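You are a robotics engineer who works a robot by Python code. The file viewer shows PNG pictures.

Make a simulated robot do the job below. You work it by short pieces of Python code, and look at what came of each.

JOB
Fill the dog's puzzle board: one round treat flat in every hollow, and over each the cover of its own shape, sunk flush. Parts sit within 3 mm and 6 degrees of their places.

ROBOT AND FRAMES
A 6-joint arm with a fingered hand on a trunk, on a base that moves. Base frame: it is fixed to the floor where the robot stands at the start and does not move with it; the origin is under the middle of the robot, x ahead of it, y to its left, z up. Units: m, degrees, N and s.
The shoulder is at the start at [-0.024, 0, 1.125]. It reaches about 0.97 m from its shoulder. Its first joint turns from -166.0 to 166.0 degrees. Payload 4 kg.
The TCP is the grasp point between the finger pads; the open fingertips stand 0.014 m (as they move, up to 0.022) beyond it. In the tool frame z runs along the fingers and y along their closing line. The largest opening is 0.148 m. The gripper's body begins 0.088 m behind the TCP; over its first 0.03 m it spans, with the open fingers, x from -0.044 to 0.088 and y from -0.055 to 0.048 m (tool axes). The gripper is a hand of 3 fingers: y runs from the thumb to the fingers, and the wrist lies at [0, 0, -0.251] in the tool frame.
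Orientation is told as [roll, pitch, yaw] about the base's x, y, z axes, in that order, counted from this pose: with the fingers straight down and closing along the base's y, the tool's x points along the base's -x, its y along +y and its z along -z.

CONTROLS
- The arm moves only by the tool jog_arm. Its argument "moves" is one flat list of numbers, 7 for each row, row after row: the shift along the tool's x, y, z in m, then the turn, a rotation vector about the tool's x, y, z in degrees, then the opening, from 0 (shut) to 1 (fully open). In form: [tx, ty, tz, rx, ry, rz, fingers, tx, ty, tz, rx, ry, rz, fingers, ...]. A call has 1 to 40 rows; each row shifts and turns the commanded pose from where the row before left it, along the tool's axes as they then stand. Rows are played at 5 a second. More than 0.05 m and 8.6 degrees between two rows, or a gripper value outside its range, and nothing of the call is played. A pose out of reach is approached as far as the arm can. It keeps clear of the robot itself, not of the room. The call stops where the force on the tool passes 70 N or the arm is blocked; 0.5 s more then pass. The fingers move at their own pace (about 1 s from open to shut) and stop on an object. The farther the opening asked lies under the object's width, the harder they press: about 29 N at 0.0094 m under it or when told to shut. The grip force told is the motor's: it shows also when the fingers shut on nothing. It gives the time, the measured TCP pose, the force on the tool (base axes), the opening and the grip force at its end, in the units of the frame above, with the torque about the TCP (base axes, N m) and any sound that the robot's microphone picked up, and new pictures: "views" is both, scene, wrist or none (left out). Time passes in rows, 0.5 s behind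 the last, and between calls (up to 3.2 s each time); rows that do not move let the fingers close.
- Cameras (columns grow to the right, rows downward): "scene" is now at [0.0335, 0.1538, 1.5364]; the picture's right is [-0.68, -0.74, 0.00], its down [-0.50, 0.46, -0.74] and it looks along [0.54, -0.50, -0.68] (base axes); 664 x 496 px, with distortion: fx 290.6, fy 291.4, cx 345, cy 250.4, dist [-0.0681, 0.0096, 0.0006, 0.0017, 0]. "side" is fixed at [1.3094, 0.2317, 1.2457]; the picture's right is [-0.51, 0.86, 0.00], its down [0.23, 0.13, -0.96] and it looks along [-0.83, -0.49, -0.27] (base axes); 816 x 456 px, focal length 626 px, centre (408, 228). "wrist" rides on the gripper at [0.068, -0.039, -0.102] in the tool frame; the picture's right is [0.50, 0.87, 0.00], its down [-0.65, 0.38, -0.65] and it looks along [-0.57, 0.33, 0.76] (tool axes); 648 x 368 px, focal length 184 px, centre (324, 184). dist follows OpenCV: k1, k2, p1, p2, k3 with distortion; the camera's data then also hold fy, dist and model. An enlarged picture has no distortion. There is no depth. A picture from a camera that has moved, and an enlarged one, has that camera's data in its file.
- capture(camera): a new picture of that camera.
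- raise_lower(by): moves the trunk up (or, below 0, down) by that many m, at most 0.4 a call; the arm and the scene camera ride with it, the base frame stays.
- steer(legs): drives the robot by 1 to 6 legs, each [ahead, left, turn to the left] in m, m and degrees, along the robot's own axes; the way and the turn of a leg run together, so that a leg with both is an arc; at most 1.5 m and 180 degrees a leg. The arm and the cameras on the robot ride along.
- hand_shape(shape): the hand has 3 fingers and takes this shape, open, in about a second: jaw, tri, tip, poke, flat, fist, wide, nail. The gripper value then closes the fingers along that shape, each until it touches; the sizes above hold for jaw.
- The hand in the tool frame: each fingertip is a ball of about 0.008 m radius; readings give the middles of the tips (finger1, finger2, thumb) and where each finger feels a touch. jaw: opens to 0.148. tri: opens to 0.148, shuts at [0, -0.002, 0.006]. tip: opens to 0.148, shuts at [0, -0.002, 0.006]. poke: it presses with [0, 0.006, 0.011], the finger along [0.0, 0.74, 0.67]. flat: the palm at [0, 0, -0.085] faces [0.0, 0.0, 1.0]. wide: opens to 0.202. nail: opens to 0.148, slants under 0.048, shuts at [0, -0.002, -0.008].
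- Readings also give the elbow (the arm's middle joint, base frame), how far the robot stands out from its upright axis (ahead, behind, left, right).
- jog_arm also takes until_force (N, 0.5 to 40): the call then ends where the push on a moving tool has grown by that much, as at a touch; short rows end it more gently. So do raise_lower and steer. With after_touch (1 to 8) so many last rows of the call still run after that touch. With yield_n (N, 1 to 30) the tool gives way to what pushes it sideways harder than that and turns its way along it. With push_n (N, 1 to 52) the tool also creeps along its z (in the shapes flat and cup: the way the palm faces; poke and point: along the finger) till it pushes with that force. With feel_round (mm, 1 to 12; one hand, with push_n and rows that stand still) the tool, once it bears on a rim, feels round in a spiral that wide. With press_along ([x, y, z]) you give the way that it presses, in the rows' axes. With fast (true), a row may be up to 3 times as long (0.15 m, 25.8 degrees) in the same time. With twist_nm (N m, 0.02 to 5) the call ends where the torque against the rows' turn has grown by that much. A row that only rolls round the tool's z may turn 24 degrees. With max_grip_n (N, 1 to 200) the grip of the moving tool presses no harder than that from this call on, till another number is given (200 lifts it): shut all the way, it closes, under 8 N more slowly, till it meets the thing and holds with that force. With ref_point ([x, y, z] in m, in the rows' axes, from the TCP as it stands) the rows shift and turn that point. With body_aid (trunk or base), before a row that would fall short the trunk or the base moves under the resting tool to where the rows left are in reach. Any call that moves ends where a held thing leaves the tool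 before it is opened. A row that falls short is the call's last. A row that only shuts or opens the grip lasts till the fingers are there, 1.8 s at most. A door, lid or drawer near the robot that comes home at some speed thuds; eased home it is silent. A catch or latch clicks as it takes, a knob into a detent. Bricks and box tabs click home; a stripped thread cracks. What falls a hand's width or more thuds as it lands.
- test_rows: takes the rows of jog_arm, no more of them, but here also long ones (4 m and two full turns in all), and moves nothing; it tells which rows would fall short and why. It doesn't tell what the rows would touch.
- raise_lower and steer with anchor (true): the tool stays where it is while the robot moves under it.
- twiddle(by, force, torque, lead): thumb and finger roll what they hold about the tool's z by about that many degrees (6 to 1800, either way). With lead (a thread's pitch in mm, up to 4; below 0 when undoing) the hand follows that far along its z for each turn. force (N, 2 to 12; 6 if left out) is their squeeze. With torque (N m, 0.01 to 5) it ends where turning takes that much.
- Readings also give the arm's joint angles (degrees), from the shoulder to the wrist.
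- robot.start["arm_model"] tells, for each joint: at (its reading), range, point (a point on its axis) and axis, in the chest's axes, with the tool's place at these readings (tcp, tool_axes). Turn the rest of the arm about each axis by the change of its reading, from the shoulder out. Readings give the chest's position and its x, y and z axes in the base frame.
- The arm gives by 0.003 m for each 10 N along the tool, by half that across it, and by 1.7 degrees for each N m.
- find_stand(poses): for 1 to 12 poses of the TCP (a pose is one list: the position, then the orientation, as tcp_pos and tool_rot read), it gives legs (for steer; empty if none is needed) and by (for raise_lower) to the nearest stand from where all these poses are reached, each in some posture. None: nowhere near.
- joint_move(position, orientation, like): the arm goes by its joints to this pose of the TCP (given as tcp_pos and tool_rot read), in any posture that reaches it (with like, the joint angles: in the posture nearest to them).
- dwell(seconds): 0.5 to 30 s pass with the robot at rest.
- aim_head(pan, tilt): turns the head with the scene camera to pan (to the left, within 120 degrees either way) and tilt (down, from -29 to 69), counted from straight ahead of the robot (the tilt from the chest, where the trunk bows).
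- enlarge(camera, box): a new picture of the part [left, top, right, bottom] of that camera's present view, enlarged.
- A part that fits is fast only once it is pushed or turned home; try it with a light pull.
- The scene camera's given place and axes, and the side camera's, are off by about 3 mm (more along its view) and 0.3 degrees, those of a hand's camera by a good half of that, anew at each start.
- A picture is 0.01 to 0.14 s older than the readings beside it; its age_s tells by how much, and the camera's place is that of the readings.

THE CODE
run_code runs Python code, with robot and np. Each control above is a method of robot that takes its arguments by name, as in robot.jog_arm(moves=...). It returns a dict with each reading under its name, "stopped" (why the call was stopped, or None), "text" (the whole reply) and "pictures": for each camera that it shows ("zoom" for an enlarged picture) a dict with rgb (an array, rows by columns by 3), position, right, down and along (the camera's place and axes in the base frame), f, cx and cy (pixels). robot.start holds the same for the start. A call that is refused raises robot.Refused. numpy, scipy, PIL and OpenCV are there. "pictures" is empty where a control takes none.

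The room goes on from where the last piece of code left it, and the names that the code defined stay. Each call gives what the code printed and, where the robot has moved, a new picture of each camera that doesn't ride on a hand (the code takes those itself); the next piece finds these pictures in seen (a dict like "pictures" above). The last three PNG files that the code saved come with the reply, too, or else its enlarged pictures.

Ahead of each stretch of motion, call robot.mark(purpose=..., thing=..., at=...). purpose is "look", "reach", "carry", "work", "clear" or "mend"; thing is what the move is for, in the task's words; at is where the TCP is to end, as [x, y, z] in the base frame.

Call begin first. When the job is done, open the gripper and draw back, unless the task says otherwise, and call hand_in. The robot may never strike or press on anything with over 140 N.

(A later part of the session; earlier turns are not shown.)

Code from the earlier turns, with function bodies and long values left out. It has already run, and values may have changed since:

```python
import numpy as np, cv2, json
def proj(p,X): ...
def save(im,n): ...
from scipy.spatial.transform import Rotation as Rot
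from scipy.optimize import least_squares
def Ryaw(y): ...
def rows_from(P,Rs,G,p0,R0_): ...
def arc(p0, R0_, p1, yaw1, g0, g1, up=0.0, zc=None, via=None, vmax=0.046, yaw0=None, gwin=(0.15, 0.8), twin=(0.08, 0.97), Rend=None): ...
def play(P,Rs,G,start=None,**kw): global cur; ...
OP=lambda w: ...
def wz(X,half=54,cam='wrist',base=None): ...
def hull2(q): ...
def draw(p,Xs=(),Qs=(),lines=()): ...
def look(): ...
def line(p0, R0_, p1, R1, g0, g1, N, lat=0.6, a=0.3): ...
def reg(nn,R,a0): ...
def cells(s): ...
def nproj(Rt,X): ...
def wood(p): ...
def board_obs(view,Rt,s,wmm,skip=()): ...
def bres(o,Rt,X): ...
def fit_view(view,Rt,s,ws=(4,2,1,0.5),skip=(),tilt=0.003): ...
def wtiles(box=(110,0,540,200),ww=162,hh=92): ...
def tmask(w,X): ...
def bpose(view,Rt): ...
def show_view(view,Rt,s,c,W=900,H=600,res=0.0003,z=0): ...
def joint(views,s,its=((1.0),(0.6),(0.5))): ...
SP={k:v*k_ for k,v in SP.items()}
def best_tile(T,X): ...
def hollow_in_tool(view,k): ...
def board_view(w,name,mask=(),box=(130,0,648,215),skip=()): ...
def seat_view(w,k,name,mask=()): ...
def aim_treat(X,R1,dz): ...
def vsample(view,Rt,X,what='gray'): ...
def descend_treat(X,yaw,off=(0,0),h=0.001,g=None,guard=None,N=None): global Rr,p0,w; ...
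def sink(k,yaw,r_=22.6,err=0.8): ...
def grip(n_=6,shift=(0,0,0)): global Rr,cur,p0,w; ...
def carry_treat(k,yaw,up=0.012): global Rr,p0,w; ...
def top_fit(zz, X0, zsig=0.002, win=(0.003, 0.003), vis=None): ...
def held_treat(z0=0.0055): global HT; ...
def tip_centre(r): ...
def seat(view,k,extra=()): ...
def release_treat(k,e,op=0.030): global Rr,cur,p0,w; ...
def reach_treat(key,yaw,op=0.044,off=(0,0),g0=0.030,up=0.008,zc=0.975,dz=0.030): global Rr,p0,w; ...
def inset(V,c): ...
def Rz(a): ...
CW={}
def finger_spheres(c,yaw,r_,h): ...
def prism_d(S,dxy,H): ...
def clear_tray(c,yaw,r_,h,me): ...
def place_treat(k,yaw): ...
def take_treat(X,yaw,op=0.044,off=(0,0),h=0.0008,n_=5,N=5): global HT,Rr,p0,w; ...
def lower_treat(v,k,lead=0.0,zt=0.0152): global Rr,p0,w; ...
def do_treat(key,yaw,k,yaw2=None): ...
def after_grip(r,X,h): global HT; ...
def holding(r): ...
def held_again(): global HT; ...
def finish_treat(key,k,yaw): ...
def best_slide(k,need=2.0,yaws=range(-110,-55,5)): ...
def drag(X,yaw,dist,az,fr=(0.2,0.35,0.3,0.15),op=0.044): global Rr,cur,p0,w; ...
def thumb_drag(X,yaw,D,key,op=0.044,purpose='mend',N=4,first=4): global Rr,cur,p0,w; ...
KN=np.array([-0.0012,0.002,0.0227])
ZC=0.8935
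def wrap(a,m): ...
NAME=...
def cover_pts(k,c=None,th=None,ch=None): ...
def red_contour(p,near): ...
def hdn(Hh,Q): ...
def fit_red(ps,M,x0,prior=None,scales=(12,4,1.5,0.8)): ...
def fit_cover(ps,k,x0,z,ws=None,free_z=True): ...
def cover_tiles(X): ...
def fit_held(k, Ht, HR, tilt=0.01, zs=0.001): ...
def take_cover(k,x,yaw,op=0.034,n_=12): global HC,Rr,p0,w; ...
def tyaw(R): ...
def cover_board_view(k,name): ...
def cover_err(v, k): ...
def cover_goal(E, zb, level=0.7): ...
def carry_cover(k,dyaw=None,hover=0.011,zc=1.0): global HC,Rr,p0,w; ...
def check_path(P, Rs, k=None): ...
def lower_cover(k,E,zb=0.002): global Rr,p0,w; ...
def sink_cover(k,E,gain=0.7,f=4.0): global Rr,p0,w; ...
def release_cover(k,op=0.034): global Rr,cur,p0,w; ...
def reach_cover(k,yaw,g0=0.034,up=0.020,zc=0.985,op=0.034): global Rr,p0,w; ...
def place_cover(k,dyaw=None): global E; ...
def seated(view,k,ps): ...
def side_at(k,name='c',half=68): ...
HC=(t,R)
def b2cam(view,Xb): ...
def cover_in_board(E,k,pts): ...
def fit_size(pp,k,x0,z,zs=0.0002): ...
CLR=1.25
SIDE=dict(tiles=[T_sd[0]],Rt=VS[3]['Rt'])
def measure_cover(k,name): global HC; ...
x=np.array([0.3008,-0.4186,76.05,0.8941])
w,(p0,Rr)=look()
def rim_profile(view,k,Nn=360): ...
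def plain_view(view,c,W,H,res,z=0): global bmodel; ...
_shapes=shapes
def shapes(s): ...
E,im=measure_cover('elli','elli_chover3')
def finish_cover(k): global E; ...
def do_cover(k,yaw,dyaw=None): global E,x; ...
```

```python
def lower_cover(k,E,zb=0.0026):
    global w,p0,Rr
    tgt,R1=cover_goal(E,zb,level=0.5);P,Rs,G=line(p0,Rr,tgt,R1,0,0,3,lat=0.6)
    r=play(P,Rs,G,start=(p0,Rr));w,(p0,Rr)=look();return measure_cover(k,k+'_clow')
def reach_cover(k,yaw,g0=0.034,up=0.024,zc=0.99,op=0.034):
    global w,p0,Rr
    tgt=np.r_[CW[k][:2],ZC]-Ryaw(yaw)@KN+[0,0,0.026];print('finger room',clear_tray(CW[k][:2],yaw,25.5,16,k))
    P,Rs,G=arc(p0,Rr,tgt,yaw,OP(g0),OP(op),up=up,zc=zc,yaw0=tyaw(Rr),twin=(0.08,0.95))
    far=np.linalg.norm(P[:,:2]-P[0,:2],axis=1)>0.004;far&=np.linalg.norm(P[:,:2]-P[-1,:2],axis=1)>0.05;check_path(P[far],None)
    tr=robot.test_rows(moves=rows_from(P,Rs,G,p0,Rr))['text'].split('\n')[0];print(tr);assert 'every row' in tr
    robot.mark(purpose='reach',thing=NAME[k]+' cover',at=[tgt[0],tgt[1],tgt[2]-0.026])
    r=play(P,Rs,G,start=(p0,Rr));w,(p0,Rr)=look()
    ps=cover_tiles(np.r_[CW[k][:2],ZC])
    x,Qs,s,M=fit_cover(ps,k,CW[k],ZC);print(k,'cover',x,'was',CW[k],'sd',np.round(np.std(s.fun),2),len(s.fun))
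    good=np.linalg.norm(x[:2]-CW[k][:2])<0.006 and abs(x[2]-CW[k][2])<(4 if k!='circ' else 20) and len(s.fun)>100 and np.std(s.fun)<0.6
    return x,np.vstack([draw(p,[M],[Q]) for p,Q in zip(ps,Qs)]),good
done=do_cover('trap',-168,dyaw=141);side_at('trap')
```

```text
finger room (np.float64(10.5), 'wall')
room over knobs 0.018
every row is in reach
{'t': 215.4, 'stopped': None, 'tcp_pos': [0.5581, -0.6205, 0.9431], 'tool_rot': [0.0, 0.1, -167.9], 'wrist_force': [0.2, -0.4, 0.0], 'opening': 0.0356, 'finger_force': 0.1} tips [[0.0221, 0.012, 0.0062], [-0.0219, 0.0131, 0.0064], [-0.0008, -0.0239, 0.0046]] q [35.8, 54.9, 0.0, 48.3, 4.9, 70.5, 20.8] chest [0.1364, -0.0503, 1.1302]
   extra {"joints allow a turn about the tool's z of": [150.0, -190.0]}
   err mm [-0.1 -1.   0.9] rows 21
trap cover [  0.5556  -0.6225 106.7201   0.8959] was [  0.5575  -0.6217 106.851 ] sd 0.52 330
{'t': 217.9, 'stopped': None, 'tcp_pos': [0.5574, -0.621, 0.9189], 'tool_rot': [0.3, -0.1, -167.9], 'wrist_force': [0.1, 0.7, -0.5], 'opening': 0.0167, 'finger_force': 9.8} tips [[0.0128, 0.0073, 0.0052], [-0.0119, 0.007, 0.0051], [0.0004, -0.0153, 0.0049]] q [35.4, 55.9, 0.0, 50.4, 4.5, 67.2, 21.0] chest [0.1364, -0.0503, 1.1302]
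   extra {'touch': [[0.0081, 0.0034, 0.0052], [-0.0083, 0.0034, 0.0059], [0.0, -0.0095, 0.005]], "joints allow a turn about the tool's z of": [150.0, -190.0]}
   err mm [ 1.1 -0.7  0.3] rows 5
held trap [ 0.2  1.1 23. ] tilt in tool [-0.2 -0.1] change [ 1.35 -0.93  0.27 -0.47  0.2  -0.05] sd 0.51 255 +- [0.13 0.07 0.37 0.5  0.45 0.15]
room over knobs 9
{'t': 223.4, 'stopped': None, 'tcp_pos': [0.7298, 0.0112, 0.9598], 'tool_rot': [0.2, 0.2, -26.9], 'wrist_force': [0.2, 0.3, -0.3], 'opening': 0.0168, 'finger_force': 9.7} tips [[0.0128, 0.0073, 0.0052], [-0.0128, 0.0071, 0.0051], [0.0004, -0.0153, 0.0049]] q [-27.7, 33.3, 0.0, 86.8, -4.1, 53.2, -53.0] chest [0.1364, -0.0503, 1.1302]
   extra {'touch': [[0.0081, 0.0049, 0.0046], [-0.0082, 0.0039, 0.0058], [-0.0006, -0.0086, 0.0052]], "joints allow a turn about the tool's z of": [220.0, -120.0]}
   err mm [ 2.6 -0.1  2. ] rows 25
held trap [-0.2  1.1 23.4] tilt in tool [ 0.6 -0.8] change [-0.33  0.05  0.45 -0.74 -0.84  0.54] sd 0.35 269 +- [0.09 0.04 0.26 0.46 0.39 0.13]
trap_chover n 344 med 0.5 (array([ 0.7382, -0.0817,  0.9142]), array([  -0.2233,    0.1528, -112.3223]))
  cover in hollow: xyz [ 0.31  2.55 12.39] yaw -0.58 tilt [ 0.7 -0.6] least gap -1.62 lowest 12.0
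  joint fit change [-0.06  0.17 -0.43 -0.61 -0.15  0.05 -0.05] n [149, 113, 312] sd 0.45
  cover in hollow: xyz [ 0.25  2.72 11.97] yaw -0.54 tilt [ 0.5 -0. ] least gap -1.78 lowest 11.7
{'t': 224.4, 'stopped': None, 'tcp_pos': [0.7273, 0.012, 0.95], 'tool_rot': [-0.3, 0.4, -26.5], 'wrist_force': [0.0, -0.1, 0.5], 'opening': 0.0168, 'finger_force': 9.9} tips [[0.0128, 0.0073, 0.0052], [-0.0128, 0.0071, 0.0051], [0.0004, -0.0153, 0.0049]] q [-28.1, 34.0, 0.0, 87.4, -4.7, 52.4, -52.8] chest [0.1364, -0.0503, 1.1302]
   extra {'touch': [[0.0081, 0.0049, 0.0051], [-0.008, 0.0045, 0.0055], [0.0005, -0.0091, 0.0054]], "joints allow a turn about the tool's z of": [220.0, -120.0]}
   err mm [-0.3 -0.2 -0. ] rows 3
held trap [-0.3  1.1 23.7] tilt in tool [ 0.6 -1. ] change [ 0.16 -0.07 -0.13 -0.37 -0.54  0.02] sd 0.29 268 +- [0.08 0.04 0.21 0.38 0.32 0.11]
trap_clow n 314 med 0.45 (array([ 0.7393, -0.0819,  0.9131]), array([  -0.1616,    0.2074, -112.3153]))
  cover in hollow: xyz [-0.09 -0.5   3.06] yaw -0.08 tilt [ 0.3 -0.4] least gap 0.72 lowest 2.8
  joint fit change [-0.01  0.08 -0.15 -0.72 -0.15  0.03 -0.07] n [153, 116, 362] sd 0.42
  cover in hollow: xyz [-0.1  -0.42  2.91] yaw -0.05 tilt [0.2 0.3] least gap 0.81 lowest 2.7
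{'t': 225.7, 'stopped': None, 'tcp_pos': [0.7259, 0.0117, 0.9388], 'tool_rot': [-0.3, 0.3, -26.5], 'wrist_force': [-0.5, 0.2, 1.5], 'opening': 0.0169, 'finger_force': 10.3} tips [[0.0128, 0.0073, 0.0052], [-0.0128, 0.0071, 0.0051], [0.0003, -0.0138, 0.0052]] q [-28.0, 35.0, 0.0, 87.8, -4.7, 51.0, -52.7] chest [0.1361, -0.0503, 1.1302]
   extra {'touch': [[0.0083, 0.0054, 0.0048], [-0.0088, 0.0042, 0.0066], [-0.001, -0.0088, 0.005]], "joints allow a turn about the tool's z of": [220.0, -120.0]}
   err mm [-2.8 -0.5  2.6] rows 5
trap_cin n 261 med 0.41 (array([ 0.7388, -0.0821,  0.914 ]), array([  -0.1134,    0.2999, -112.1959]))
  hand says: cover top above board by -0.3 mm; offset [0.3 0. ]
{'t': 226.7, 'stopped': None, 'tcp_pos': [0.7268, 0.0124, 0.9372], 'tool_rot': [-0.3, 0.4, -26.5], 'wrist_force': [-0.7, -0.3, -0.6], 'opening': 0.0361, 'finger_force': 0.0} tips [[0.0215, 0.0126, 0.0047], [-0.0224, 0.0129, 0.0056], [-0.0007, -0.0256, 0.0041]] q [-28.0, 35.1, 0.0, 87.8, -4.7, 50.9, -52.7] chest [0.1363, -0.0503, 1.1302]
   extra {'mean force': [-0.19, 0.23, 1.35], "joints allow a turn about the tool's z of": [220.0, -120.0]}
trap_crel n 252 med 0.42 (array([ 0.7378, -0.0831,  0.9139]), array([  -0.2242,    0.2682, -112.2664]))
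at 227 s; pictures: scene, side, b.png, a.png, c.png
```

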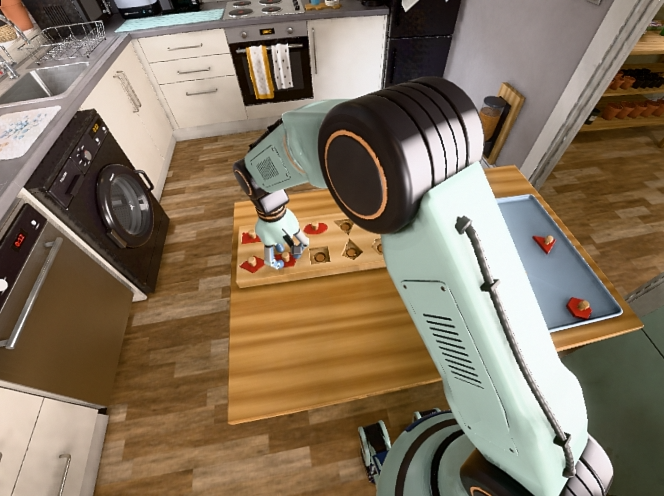

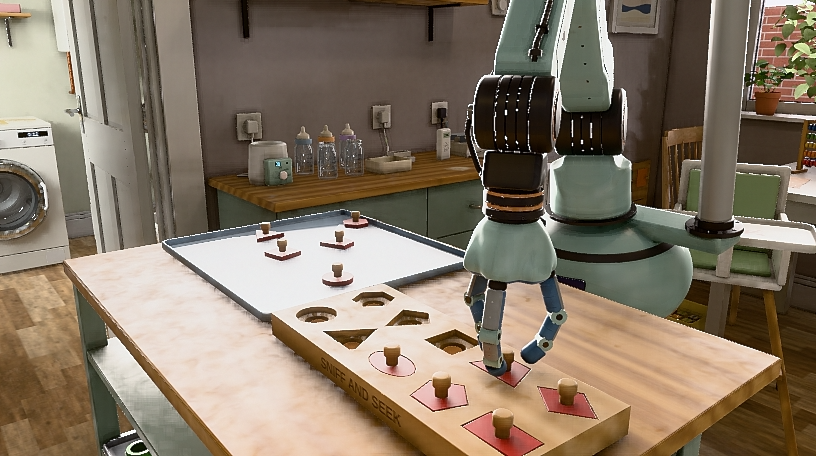

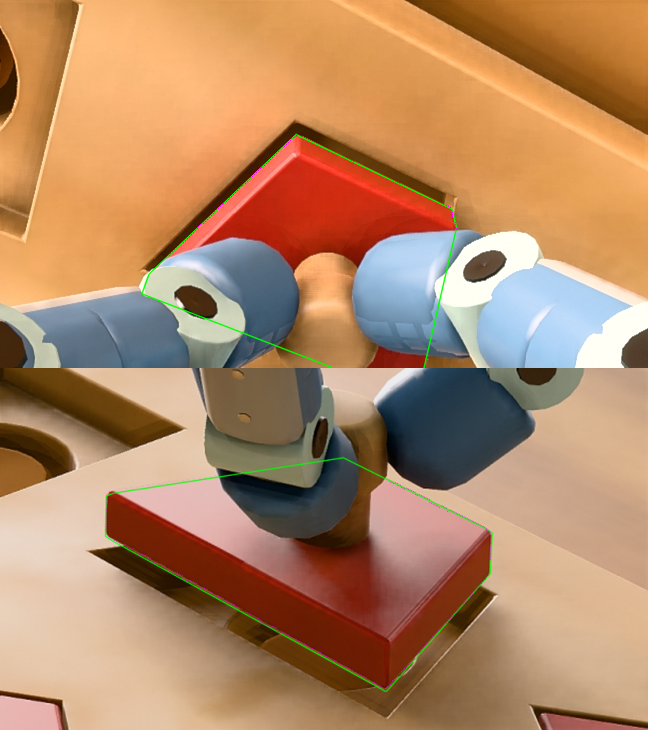

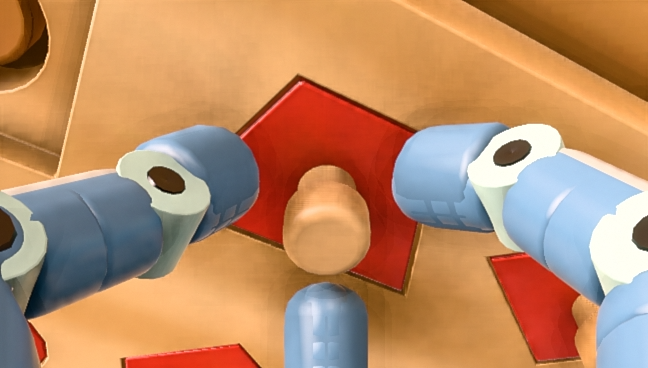

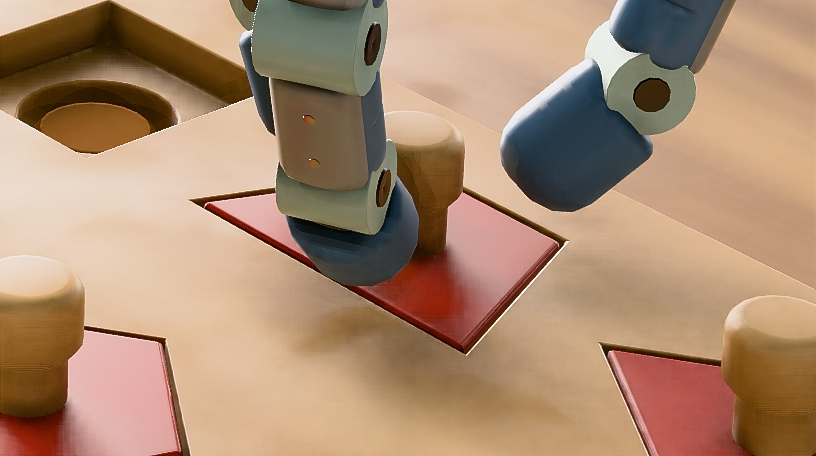

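```python
ZC=0.8942
done=do_cover('squa',-38);side_at('squa')
```

```text
finger room (np.float64(45.6), 'kite')
room over knobs 0.013
every row is in reach
{'t': 230.5, 'stopped': None, 'tcp_pos': [0.4814, -0.5209, 0.9422], 'tool_rot': [0.1, 0.0, -37.7], 'wrist_force': [-0.1, -0.4, -0.3], 'opening': 0.0363, 'finger_force': 0.0} tips [[0.0223, 0.0124, 0.0057], [-0.0224, 0.0129, 0.0056], [-0.0007, -0.0256, 0.0041]] q [36.5, 33.9, 0.0, 90.3, 6.0, 49.8, -112.3] chest [0.1364, -0.0502, 1.1302]
   extra {"joints allow a turn about the tool's z of": [280.0, -60.0]}
   err mm [ 2.7  0.2 -0.7] rows 17
squa cover [ 0.4803 -0.5193 82.4583  0.8942] was [ 0.4809 -0.5203 82.7515] sd 0.58 407
{'t': 233.0, 'stopped': None, 'tcp_pos': [0.4776, -0.5198, 0.9176], 'tool_rot': [0.0, -0.3, -38.1], 'wrist_force': [-0.5, -0.1, 0.0], 'opening': 0.0166, 'finger_force': 6.7} tips [[0.0147, 0.0081, 0.0049], [-0.0124, 0.0067, 0.0052], [-0.0002, -0.0143, 0.0052]] q [36.5, 35.8, 0.0, 91.5, 6.5, 46.4, -112.6] chest [0.1364, -0.0503, 1.1302]
   extra {'touch': [[0.0088, 0.0045, 0.0055], [-0.0071, 0.005, 0.0055], [-0.0001, -0.0081, 0.0051]], "joints allow a turn about the tool's z of": [280.0, -60.0]}
   err mm [-0.5  0.3  0.7] rows 5
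held squa [ 1.2  1.8 22.1] tilt in tool [-0.4  0.9] change [ 2.44 -0.17 -0.58  0.86  0.25 -0.52] sd 0.46 318 +- [0.06 0.04 0.13 0.24 0.2  0.12]
room over knobs 0.036
{'t': 236.4, 'stopped': None, 'tcp_pos': [0.6941, -0.0668, 0.9558], 'tool_rot': [0.2, -0.3, -53.0], 'wrist_force': [-1.5, 0.0, 0.3], 'opening': 0.0164, 'finger_force': 7.4} tips [[0.0147, 0.0081, 0.0049], [-0.0119, 0.0059, 0.0051], [-0.0002, -0.0143, 0.0052]] q [-19.8, 27.8, 0.0, 97.0, -3.7, 47.7, -34.8] chest [0.1363, -0.0503, 1.1302]
   extra {'touch': [[0.0087, 0.005, 0.0052], [-0.0068, 0.0044, 0.006], [0.0004, -0.0079, 0.0047]], "joints allow a turn about the tool's z of": [200.0, -130.0]}
   err mm [-1.   0.8 -1.1] rows 15
held squa [ 0.7  2.7 24. ] tilt in tool [ 0.7 -1.4] change [-0.57  0.87  1.84 -2.35 -1.06 -0.02] sd 0.43 317 +- [0.05 0.04 0.11 0.25 0.23 0.13]
squa_chover n 438 med 0.36 (array([ 0.7377, -0.0825,  0.9162]), array([   0.0438,    0.3408, -112.2326]))
  cover in hollow: xyz [0.01 0.26 8.46] yaw 0.29 tilt [ 0.5 -1.6] least gap 0.9 lowest 7.6
  joint fit change [-0.09 -0.75  1.   -0.95  0.76  0.27  0.2 ] n [204, 111, 277] sd 0.54
  cover in hollow: xyz [-0.09 -0.49  9.46] yaw 0.55 tilt [ 1.3 -0.7] least gap 0.52 lowest 8.7
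{'t': 237.4, 'stopped': None, 'tcp_pos': [0.6954, -0.0676, 0.9499], 'tool_rot': [-0.4, 0.0, -53.5], 'wrist_force': [0.3, -0.3, -0.1], 'opening': 0.0164, 'finger_force': 7.4} tips [[0.0147, 0.0081, 0.0049], [-0.0119, 0.0059, 0.0051], [-0.0002, -0.0143, 0.0052]] q [-19.8, 28.9, 0.0, 96.5, -3.9, 47.9, -34.2] chest [0.1364, -0.0502, 1.1302]
   extra {'touch': [[0.0082, 0.0048, 0.0048], [-0.0068, 0.004, 0.0055], [-0.0005, -0.0077, 0.0048]], "joints allow a turn about the tool's z of": [200.0, -140.0]}
   err mm [ 0.7  0.1 -0.8] rows 3
held squa [ 0.7  2.7 24. ] tilt in tool [ 0.6 -1.3] change [-0.5   0.35  1.04  0.28 -1.08  0.28] sd 0.47 321 +- [0.05 0.05 0.13 0.28 0.26 0.15]
squa_clow n 401 med 0.38 (array([ 0.7375, -0.0818,  0.9156]), array([  -0.1365,    0.2612, -112.2523]))
  cover in hollow: xyz [0.62 0.64 1.84] yaw -0.23 tilt [ 0.1 -0.9] least gap 0.53 lowest 1.4
  joint fit change [-0.07 -0.85  1.3  -0.72  0.79  0.19  0.23] n [206, 113, 276] sd 0.55
  cover in hollow: xyz [ 0.55 -0.22  3.14] yaw -0.05 tilt [ 0.9 -0.1] least gap 0.67 lowest 2.7
{'t': 238.7, 'stopped': None, 'tcp_pos': [0.6948, -0.0663, 0.9376], 'tool_rot': [-0.9, -0.2, -53.5], 'wrist_force': [-0.7, 0.4, 3.1], 'opening': 0.0165, 'finger_force': 7.4} tips [[0.0147, 0.0081, 0.0049], [-0.0119, 0.0059, 0.0051], [-0.0002, -0.0143, 0.0052]] q [-20.0, 30.2, 0.0, 96.4, -4.5, 46.9, -33.4] chest [0.1363, -0.0503, 1.1302]
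   extra {'touch': [[0.009, 0.0047, 0.0052], [-0.0078, 0.0043, 0.0054], [0.0001, -0.0083, 0.005]], "joints allow a turn about the tool's z of": [200.0, -140.0]}
   err mm [-0.1  0.7  0.4] rows 5
squa_cin n 319 med 0.41 (array([ 0.7384, -0.0831,  0.9144]), array([  -0.0639,    0.2675, -112.2614]))
  hand says: cover top above board by -0.3 mm; offset [0.2 0. ]
{'t': 239.7, 'stopped': None, 'tcp_pos': [0.6958, -0.0665, 0.9364], 'tool_rot': [-0.9, -0.2, -53.5], 'wrist_force': [1.0, 0.9, -0.1], 'opening': 0.0363, 'finger_force': 0.1} tips [[0.0222, 0.0113, 0.0058], [-0.021, 0.013, 0.0053], [0.0001, -0.0251, 0.0045]] q [-20.0, 30.3, 0.0, 96.5, -4.5, 46.8, -33.4] chest [0.1363, -0.0503, 1.1302]
   extra {'mean force': [0.1, -0.16, 1.17], "joints allow a turn about the tool's z of": [200.0, -140.0]}
squa_crel n 311 med 0.41 (array([ 0.7388, -0.0826,  0.9137]), array([  -0.0606,    0.1995, -112.203 ]))
at 240 s; pictures: scene, side, b.png, a.png, c.png
```

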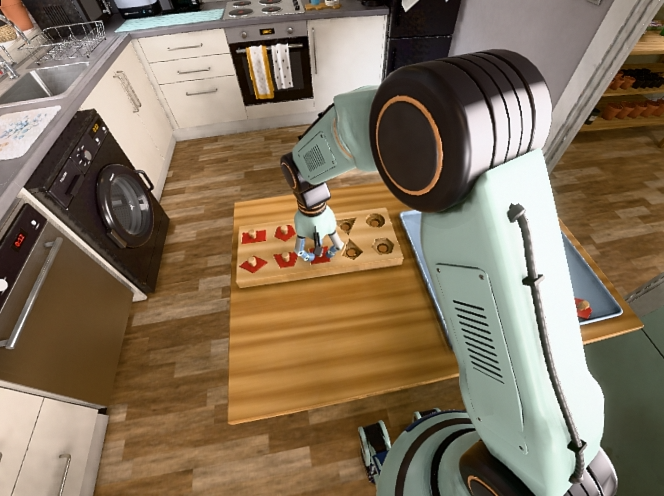

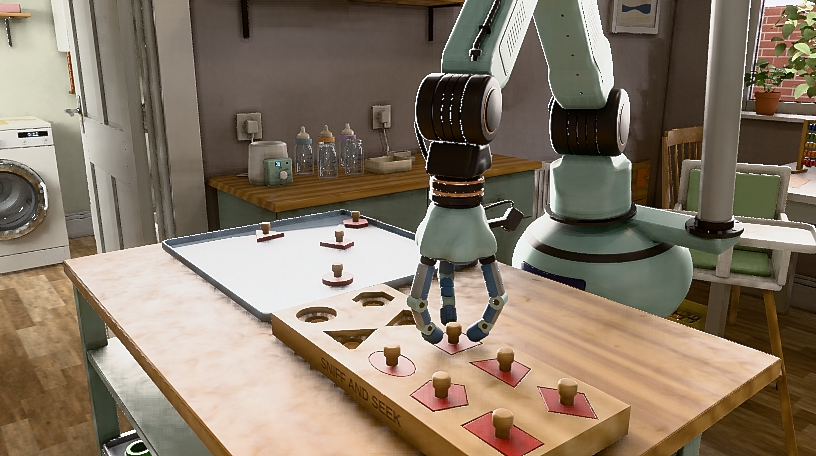

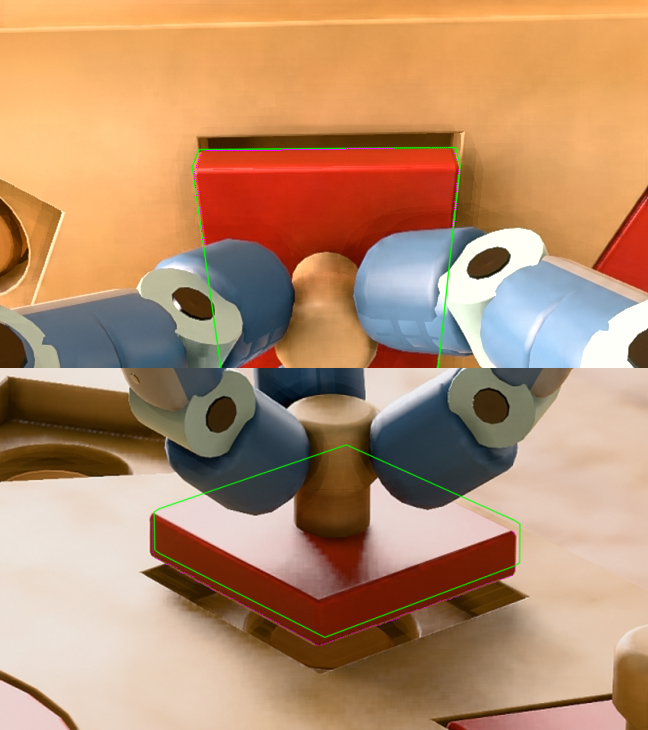

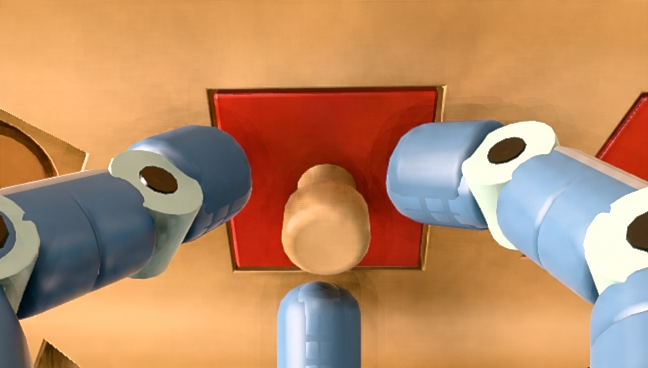

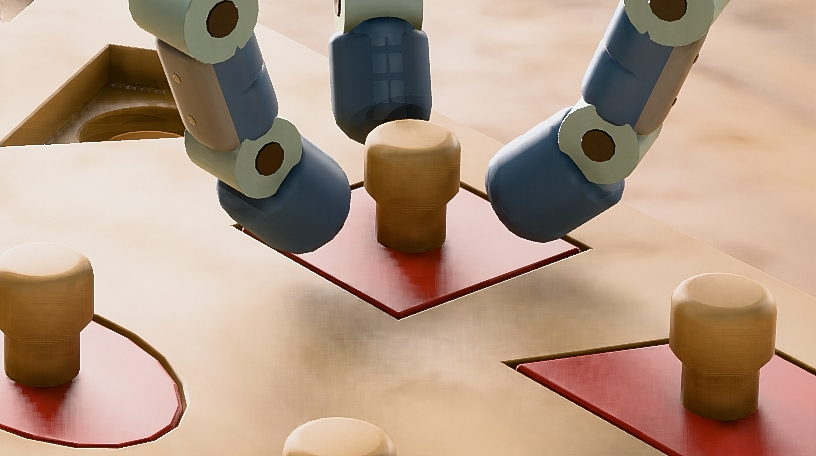

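```python
def measure_cover(k,name):
    global HC
    t,R,im=fit_held(k,*HC,tilt=0.02);HC=(t,R);v=cover_board_view(k,name);E=cover_err(v,k)
    c=np.r_[cells(SP)[k]/1000,0];pw=cover_tiles(p0+Rr@t);zs=wz(b2cam(SIDE,(c+E['bot']+[0,0,0.004])[None])[0],half=50,cam='side')
    def T(x): return E['bot']+x[:3],Rot.from_rotvec(x[3:6]*17.45).as_matrix()@E['Rel']
    def Mb(x): b,Rl=T(x);return (cover_pts(k,CLR+x[6]*1e3)+[0,0,0.009])@Rl.T+b+c
    views=[(p,v) for p in pw]+[(zs,SIDE)];x=np.zeros(7)
    QN=[red_contour(p,hull2(proj(p,b2cam(vv,Mb(x))))) for p,vv in views]
    for fs in (4,2,1):
        for it in range(2):
            sel=[]
            for (p,vv),(Q,N) in zip(views,QN):
                d,nn=hdn(hull2(proj(p,b2cam(vv,Mb(x)))),Q);m=2 if vv is SIDE else 1;sel.append(Q[((N*nn).sum(1)>0.93)&(d>-m*(3*fs+1))&(d<m*(4*fs+2))])
            def f(x):
                X=Mb(x);r_=np.concatenate([hdn(hull2(proj(p,b2cam(vv,X))),Q)[0]*(0.55 if vv is SIDE else 1) for (p,vv),Q in zip(views,sel)])
                return np.r_[np.sign(r_)*fs*np.sqrt(np.log1p((r_/fs)**2)),x[6]/0.0001,x[3:5]*17.45/0.015,x[:3]/0.001]
            s=least_squares(f,x,x_scale=1e-3);x=s.x
    b,Rl=T(x);print('  joint fit change',np.round(x*1e3,2),'n',[len(q) for q in sel],'sd',round(np.std(s.fun),2))
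    ims=[draw(p,[b2cam(vv,Mb(x))],[Q]) for (p,vv),Q in zip(views,sel)]
    Rn=E['Rbt']@Rl;HC=(E['ht']+E['Rbt']@b+Rn@np.array([0,0,0.009]),Rn)
    return cover_err(v,k),np.vstack([ims[0],cv2.resize(ims[2],(648,362),interpolation=cv2.INTER_AREA)])
done=do_cover('kite',-78);side_at('kite')
```

```text
finger room (np.float64(71.7), 'hexa')
room over knobs 0.013
every row is in reach
{'t': 243.0, 'stopped': None, 'tcp_pos': [0.3759, -0.4642, 0.9438], 'tool_rot': [0.2, -0.2, -78.3], 'wrist_force': [-0.3, 0.3, -0.5], 'opening': 0.0363, 'finger_force': 0.1} tips [[0.0225, 0.0124, 0.0062], [-0.0211, 0.0126, 0.0062], [0.0001, -0.0251, 0.0045]] q [43.9, 22.4, 0.0, 113.1, 8.7, 39.0, -82.1] chest [0.1364, -0.0503, 1.1302]
   extra {"joints allow a turn about the tool's z of": [250.0, -90.0]}
   err mm [-0.   3.2  0.9] rows 15
kite cover [  0.377   -0.4683 214.9154   0.8931] was [  0.3781  -0.4681 214.777 ] sd 0.63 453
check cover fit
at 243 s; pictures: scene, side, b.png, c.png
```

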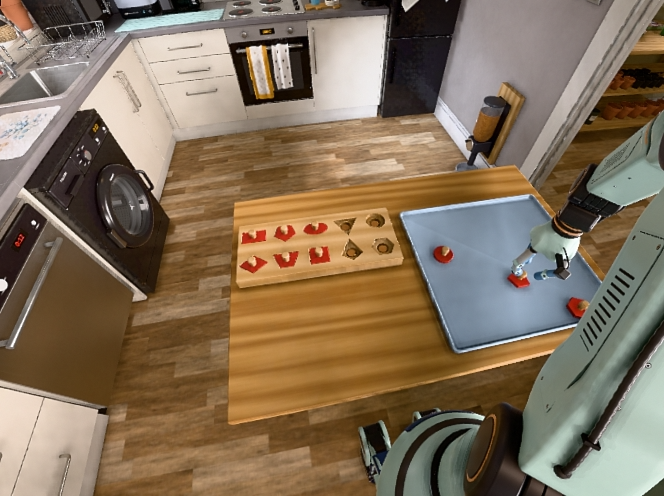

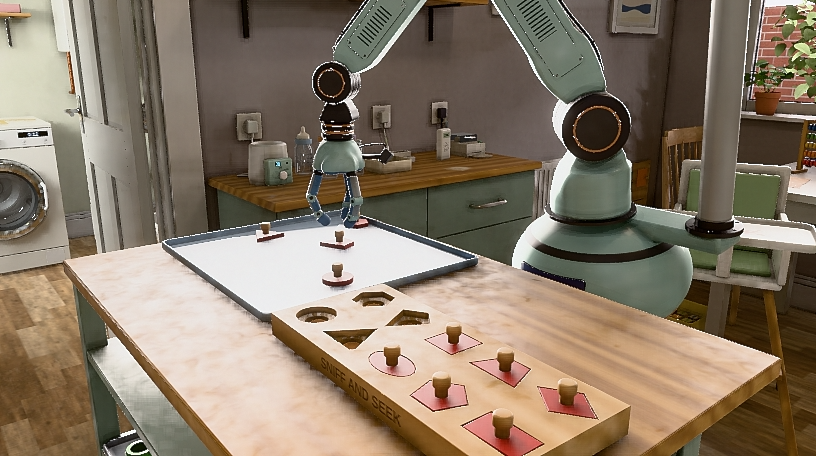

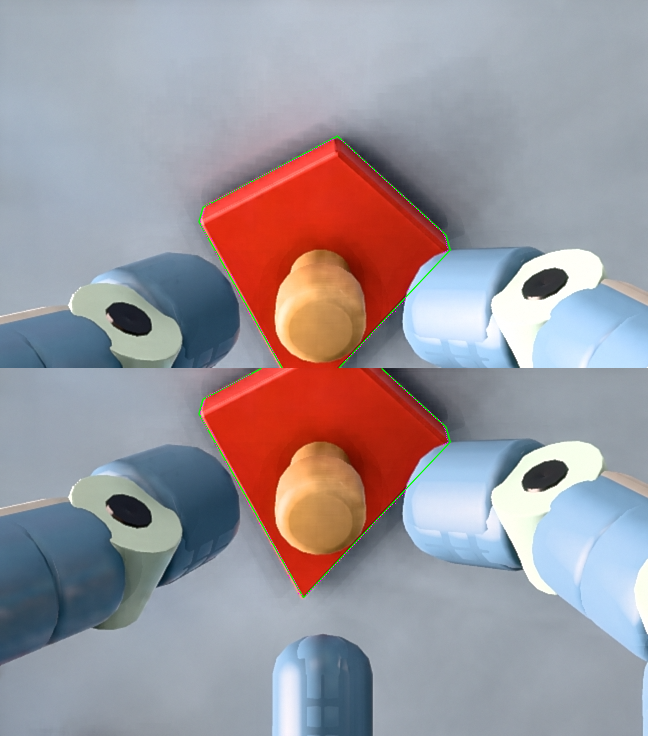

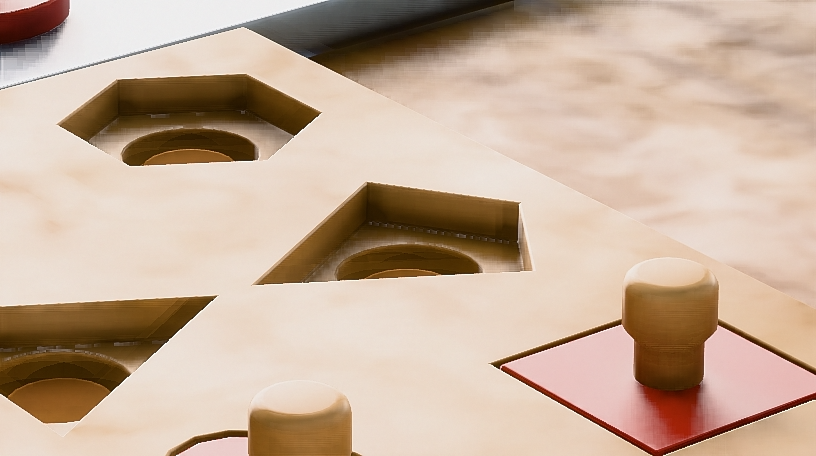

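```python
def rest_of_cover(k,yaw,dyaw=None):
    global E
    ok,im=take_cover(k,x,yaw,n_=10);save(im,'b')
    if not ok: print('check grip');return False
    E,im=carry_cover(k,dyaw);save(im,'b')
    if E is None or np.hypot(*E['bot'][:2])>0.008 or abs(E['dy'])>8: print('check hover');return False
    return finish_cover(k)
x[:2]+=[-0.0002,0.0003];x[3]=0.8937
done=rest_of_cover('kite',-78);side_at('kite')
```

```text
{'t': 245.8, 'stopped': None, 'tcp_pos': [0.3743, -0.4679, 0.9178], 'tool_rot': [0.2, -0.1, -77.7], 'wrist_force': [-0.5, -0.5, 0.1], 'opening': 0.0151, 'finger_force': 9.7} tips [[0.0117, 0.005, 0.006], [-0.0128, 0.0077, 0.0062], [0.0003, -0.0145, 0.0054]] q [43.6, 25.5, 0.0, 113.4, 9.2, 35.7, -83.1] chest [0.1364, -0.0502, 1.1302]
   extra {'touch': [[0.0069, 0.004, 0.0061], [-0.0083, 0.0048, 0.0066], [0.0004, -0.0104, 0.006]], "joints allow a turn about the tool's z of": [250.0, -90.0]}
   err mm [-0.3 -0.7  1.4] rows 5
held kite [-1.4  0.5 23.2] tilt in tool [ 0.1 -0. ] change [-0.22 -1.46  0.47 -0.17 -0.06  0.05] sd 0.37 219 +- [0.09 0.06 0.27 0.5  0.31 0.16]
room over knobs 0.039
{'t': 248.8, 'stopped': None, 'tcp_pos': [0.6628, -0.1405, 0.9574], 'tool_rot': [-0.2, 0.2, -45.0], 'wrist_force': [-0.6, -0.7, -0.7], 'opening': 0.0156, 'finger_force': 9.6} tips [[0.0119, 0.0063, 0.0053], [-0.0129, 0.0069, 0.0059], [0.0003, -0.0145, 0.0054]] q [-11.1, 24.6, 0.0, 102.2, -2.1, 46.0, -52.4] chest [0.1364, -0.0503, 1.1302]
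   extra {'touch': [[0.0068, 0.0039, 0.0056], [-0.0085, 0.0047, 0.0054], [-0.0003, -0.0096, 0.0058]], "joints allow a turn about the tool's z of": [220.0, -120.0]}
   err mm [ 0.   2.1 -0.6] rows 13
held kite [-1.6  0.6 23.1] tilt in tool [ 0.1 -0.1] change [-0.2   0.08 -0.04 -0.01 -0.    0.65] sd 0.31 228 +- [0.1  0.07 0.3  0.73 0.31 0.21]
kite_chover n 275 med 0.24 (array([ 0.7373, -0.0819,  0.9158]), array([  -0.1183,    0.3344, -112.1829]))
  cover in hollow: xyz [-0.44 -0.59 10.39] yaw -0.84 tilt [-0.4  0. ] least gap 0.28 lowest 10.2
  joint fit change [-0.26 -0.27  1.04  0.66  2.39  0.5  -0.  ] n [150, 69, 220] sd 0.46
  cover in hollow: xyz [-0.7  -0.85 11.43] yaw -0.34 tilt [ 2.  -0.6] least gap 0.06 lowest 10.4
{'t': 249.7, 'stopped': None, 'tcp_pos': [0.6623, -0.1438, 0.9481], 'tool_rot': [-1.1, 0.1, -44.6], 'wrist_force': [-0.4, 0.4, 0.3], 'opening': 0.0156, 'finger_force': 10.4} tips [[0.0119, 0.0063, 0.0053], [-0.0129, 0.0069, 0.0059], [0.0003, -0.0145, 0.0054]] q [-11.3, 25.8, 0.0, 102.0, -3.4, 45.4, -51.7] chest [0.1364, -0.0502, 1.1302]
   extra {'touch': [[0.0068, 0.0047, 0.0059], [-0.008, 0.0049, 0.0059], [0.0, -0.0102, 0.0056]], "joints allow a turn about the tool's z of": [220.0, -120.0]}
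   err mm [-0.6 -2.  -1. ] rows 3
held kite [-1.4  0.4 22.4] tilt in tool [-0.6 -2.2] change [-0.11  0.04  0.3   0.28  0.34 -0.15] sd 0.34 219 +- [0.12 0.09 0.38 0.79 0.38 0.23]
kite_clow n 246 med 0.21 (array([ 0.7373, -0.0821,  0.9142]), array([  -0.2357,    0.2192, -112.243 ]))
  cover in hollow: xyz [0.86 0.18 2.26] yaw 0.31 tilt [1. 0.] least gap 0.28 lowest 1.8
  joint fit change [ 0.07 -0.04  0.01  0.01 -0.53 -0.14  0.03] n [150, 67, 220] sd 0.36
  cover in hollow: xyz [0.93 0.14 2.28] yaw 0.18 tilt [0.5 0. ] least gap 0.3 lowest 2.1
{'t': 251.0, 'stopped': None, 'tcp_pos': [0.6649, -0.1409, 0.9362], 'tool_rot': [-1.1, 0.1, -44.6], 'wrist_force': [0.1, 0.1, 2.1], 'opening': 0.0157, 'finger_force': 9.9} tips [[0.0119, 0.0063, 0.0053], [-0.0129, 0.0069, 0.0059], [0.0003, -0.0145, 0.0054]] q [-11.4, 27.0, 0.0, 102.2, -3.5, 44.0, -51.6] chest [0.1362, -0.0503, 1.1302]
   extra {'touch': [[0.0065, 0.0047, 0.0051], [-0.008, 0.0053, 0.0067], [0.0001, -0.0102, 0.005]], "joints allow a turn about the tool's z of": [220.0, -120.0]}
   err mm [2. 1. 1.] rows 5
kite_cin n 209 med 0.28 (array([ 0.7375, -0.0824,  0.915 ]), array([  -0.1889,    0.2567, -112.2941]))
  hand says: cover top above board by -0.5 mm; offset [-0.4 -0.2]
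{'t': 252.0, 'stopped': None, 'tcp_pos': [0.6639, -0.1407, 0.9358], 'tool_rot': [-1.1, 0.1, -44.6], 'wrist_force': [0.5, 0.4, 0.7], 'opening': 0.0346, 'finger_force': 0.1} tips [[0.0224, 0.012, 0.0059], [-0.0216, 0.0121, 0.0052], [-0.0002, -0.0257, 0.0061]] q [-11.4, 27.1, 0.0, 102.2, -3.5, 43.9, -51.5] chest [0.1363, -0.0503, 1.1302]
   extra {'mean force': [-0.35, -0.32, 1.04], "joints allow a turn about the tool's z of": [220.0, -120.0]}
kite_crel n 191 med 0.25 (array([ 0.7375, -0.0824,  0.9151]), array([  -0.2113,    0.2607, -112.2837]))
at 252 s; pictures: scene, side, b.png, a.png, c.png
```

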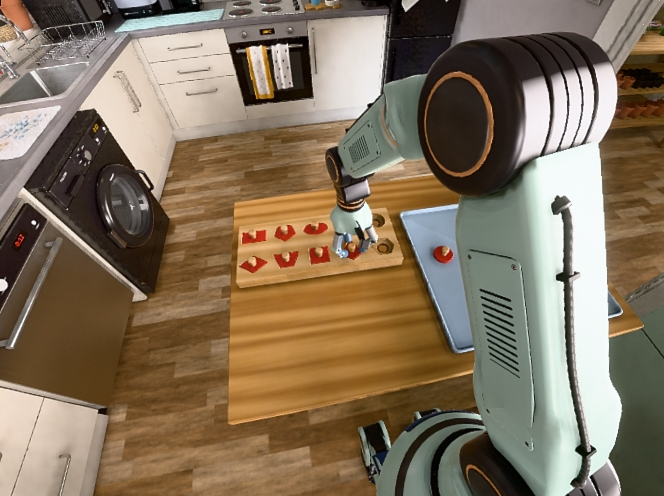

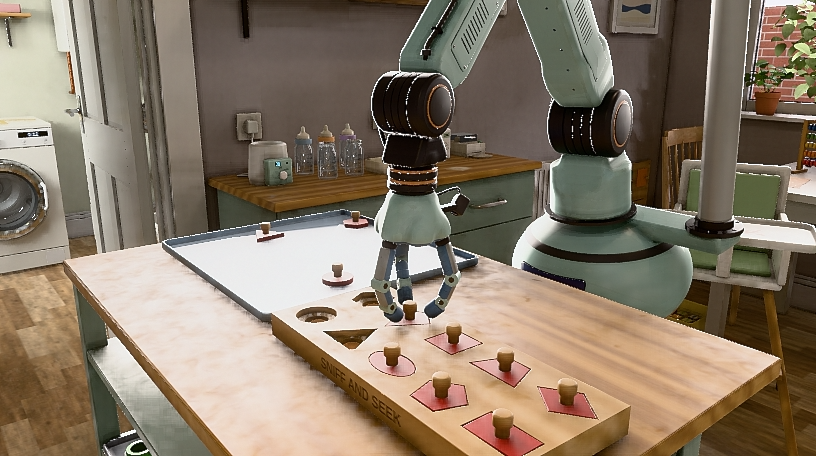

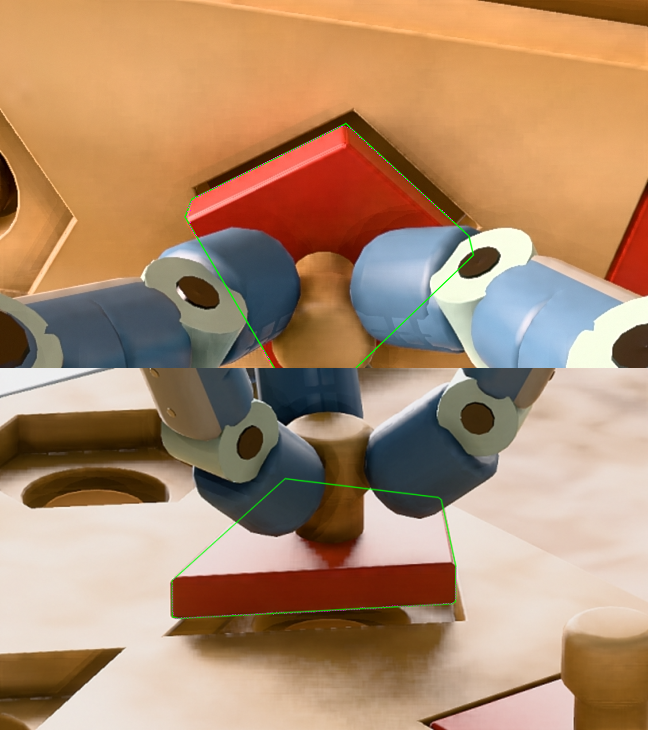

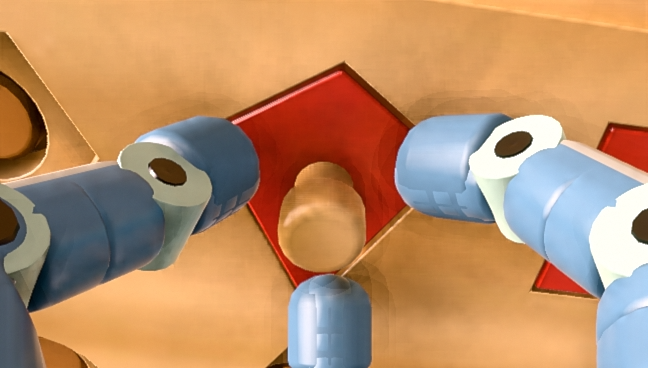

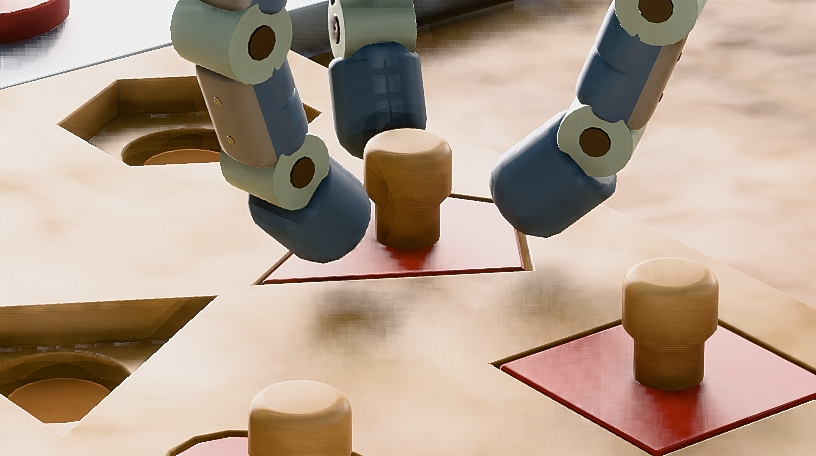

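```python
import inspect
done=do_cover('tria',-65); side_at('tria'); print(done)
```

```text
finger room (np.float64(33.4), 'wall')
room over knobs 0.013
every row is in reach
{'t': 255.7, 'stopped': None, 'tcp_pos': [0.4095, -0.6272, 0.945], 'tool_rot': [0.0, -0.4, -64.9], 'wrist_force': [-0.6, 0.2, 0.0], 'opening': 0.0347, 'finger_force': 0.1} tips [[0.0224, 0.012, 0.0059], [-0.0218, 0.0116, 0.0063], [-0.0004, -0.025, 0.0062]] q [47.6, 42.6, 0.0, 74.7, 6.6, 57.3, -95.8] chest [0.1364, -0.0502, 1.1302]
   extra {"joints allow a turn about the tool's z of": [260.0, -70.0]}
   err mm [-0.1 -0.6  2.1] rows 16
tria cover [  0.4009  -0.6238 105.5724   0.908 ] was [  0.4119  -0.6268 105.5761] sd 1.03 317
check cover fit
False
at 256 s; pictures: scene, side, b.png, c.png
```

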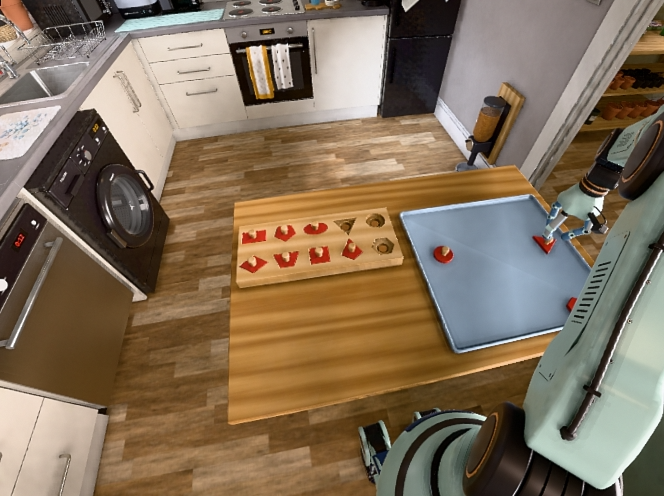

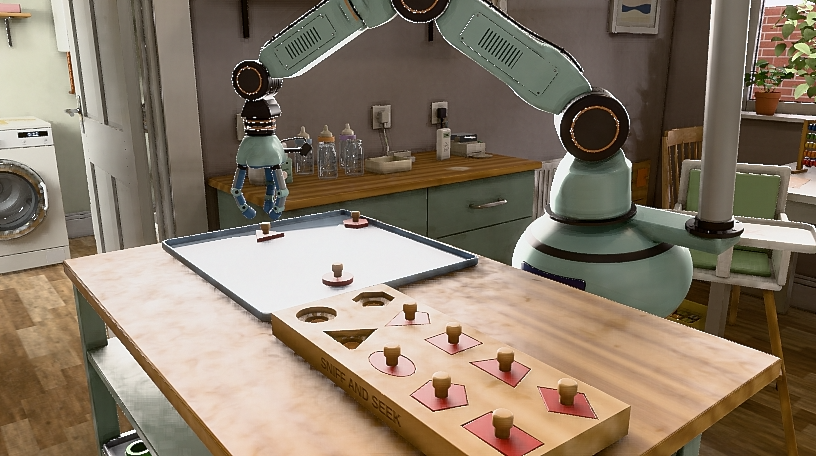

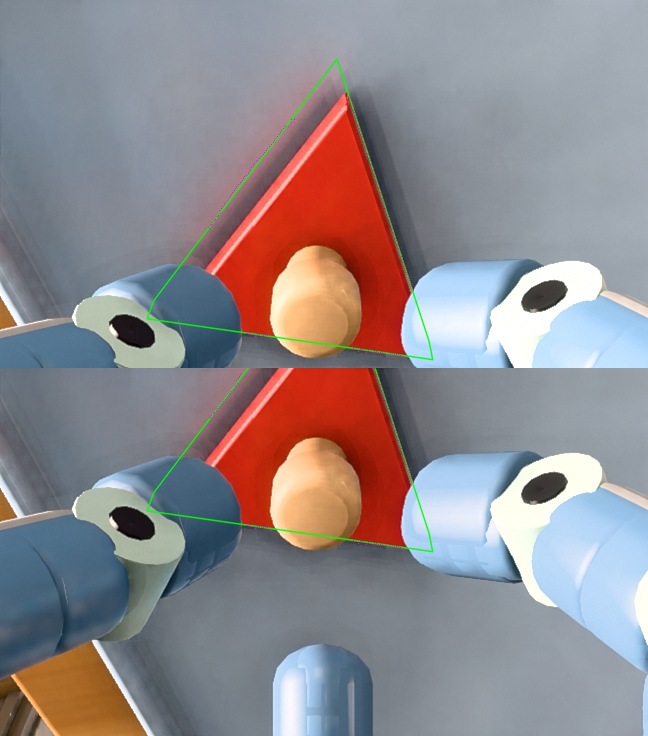

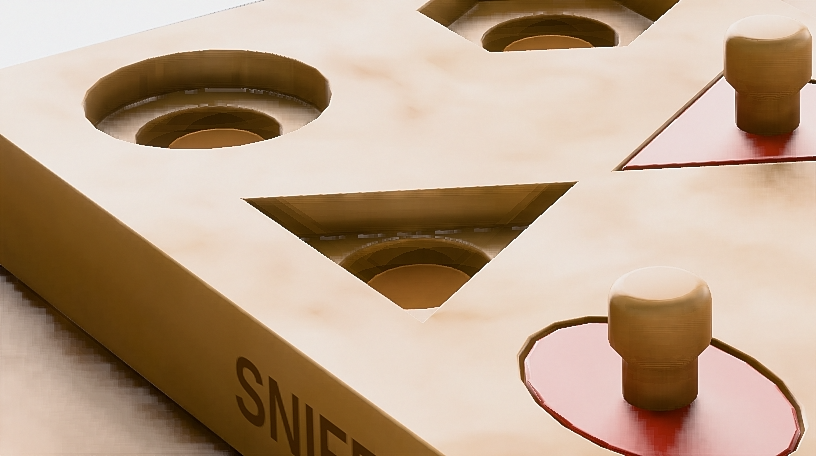

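```python
ps=cover_tiles(np.r_[CW['tria'][:2],ZC])
M0=cover_pts('tria')@Rz(CW['tria'][2]).T+np.r_[CW['tria'][:2],ZC]
save(np.vstack([draw(p,[M0],[np.zeros((0,2))]) for p in ps]),'a')
im=ps[0]['rgb']
for c in range(220,330,5): print(c,im[180,c])
```

```text
220 [153 131 138]
225 [156 130 137]
230 [155 125 132]
235 [160 125 132]
240 [164 123 130]
245 [161 118 125]
250 [150 108 116]
255 [133  98 106]
260 [111  83  90]
265 [107  82  90]
270 [103  77  84]
275 [179  69  68]
280 [255 103  94]
285 [255 162 153]
290 [244 101  87]
295 [216  42  19]
300 [213  42  17]
305 [211  41  19]
310 [208  40  19]
315 [209  40  18]
320 [210  41  18]
325 [208  41  18]
at 256 s; pictures: a.png
```

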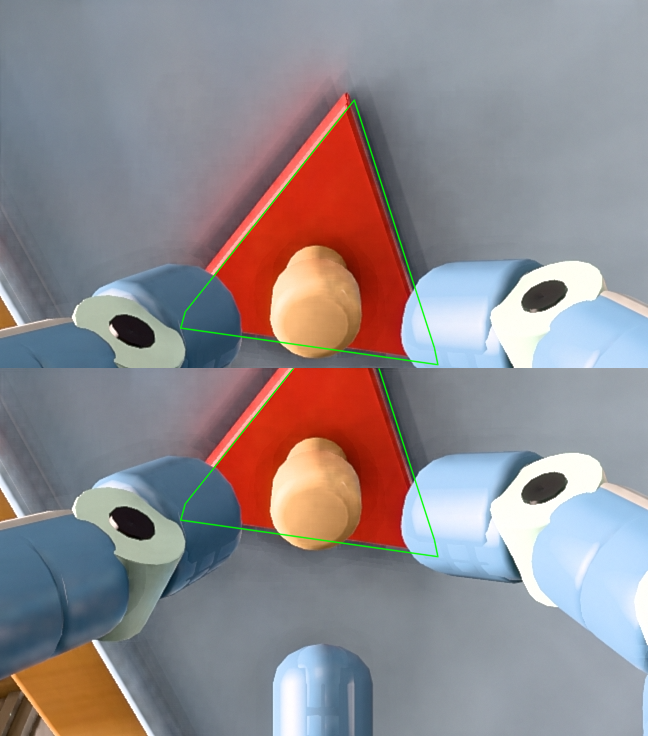

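```python
RTH=0.13
src=inspect.getsource(red_contour).replace('>0.13+0.9*','>RTH+0.9*');exec(src)
RTH=0.22
k='tria'
ps=cover_tiles(np.r_[CW[k][:2],ZC])
x,Qs,s,M=fit_cover(ps,k,CW[k],ZC);print(k,'cover',x,'was',CW[k],'sd',np.round(np.std(s.fun),2),len(s.fun))
save(np.vstack([draw(p,[M],[Q]) for p,Q in zip(ps,Qs)]),'b')
```

```text
tria cover [  0.409   -0.6268 105.4863   0.8955] was [  0.4119  -0.6268 105.5761] sd 0.31 357
at 256 s; pictures: b.png
```

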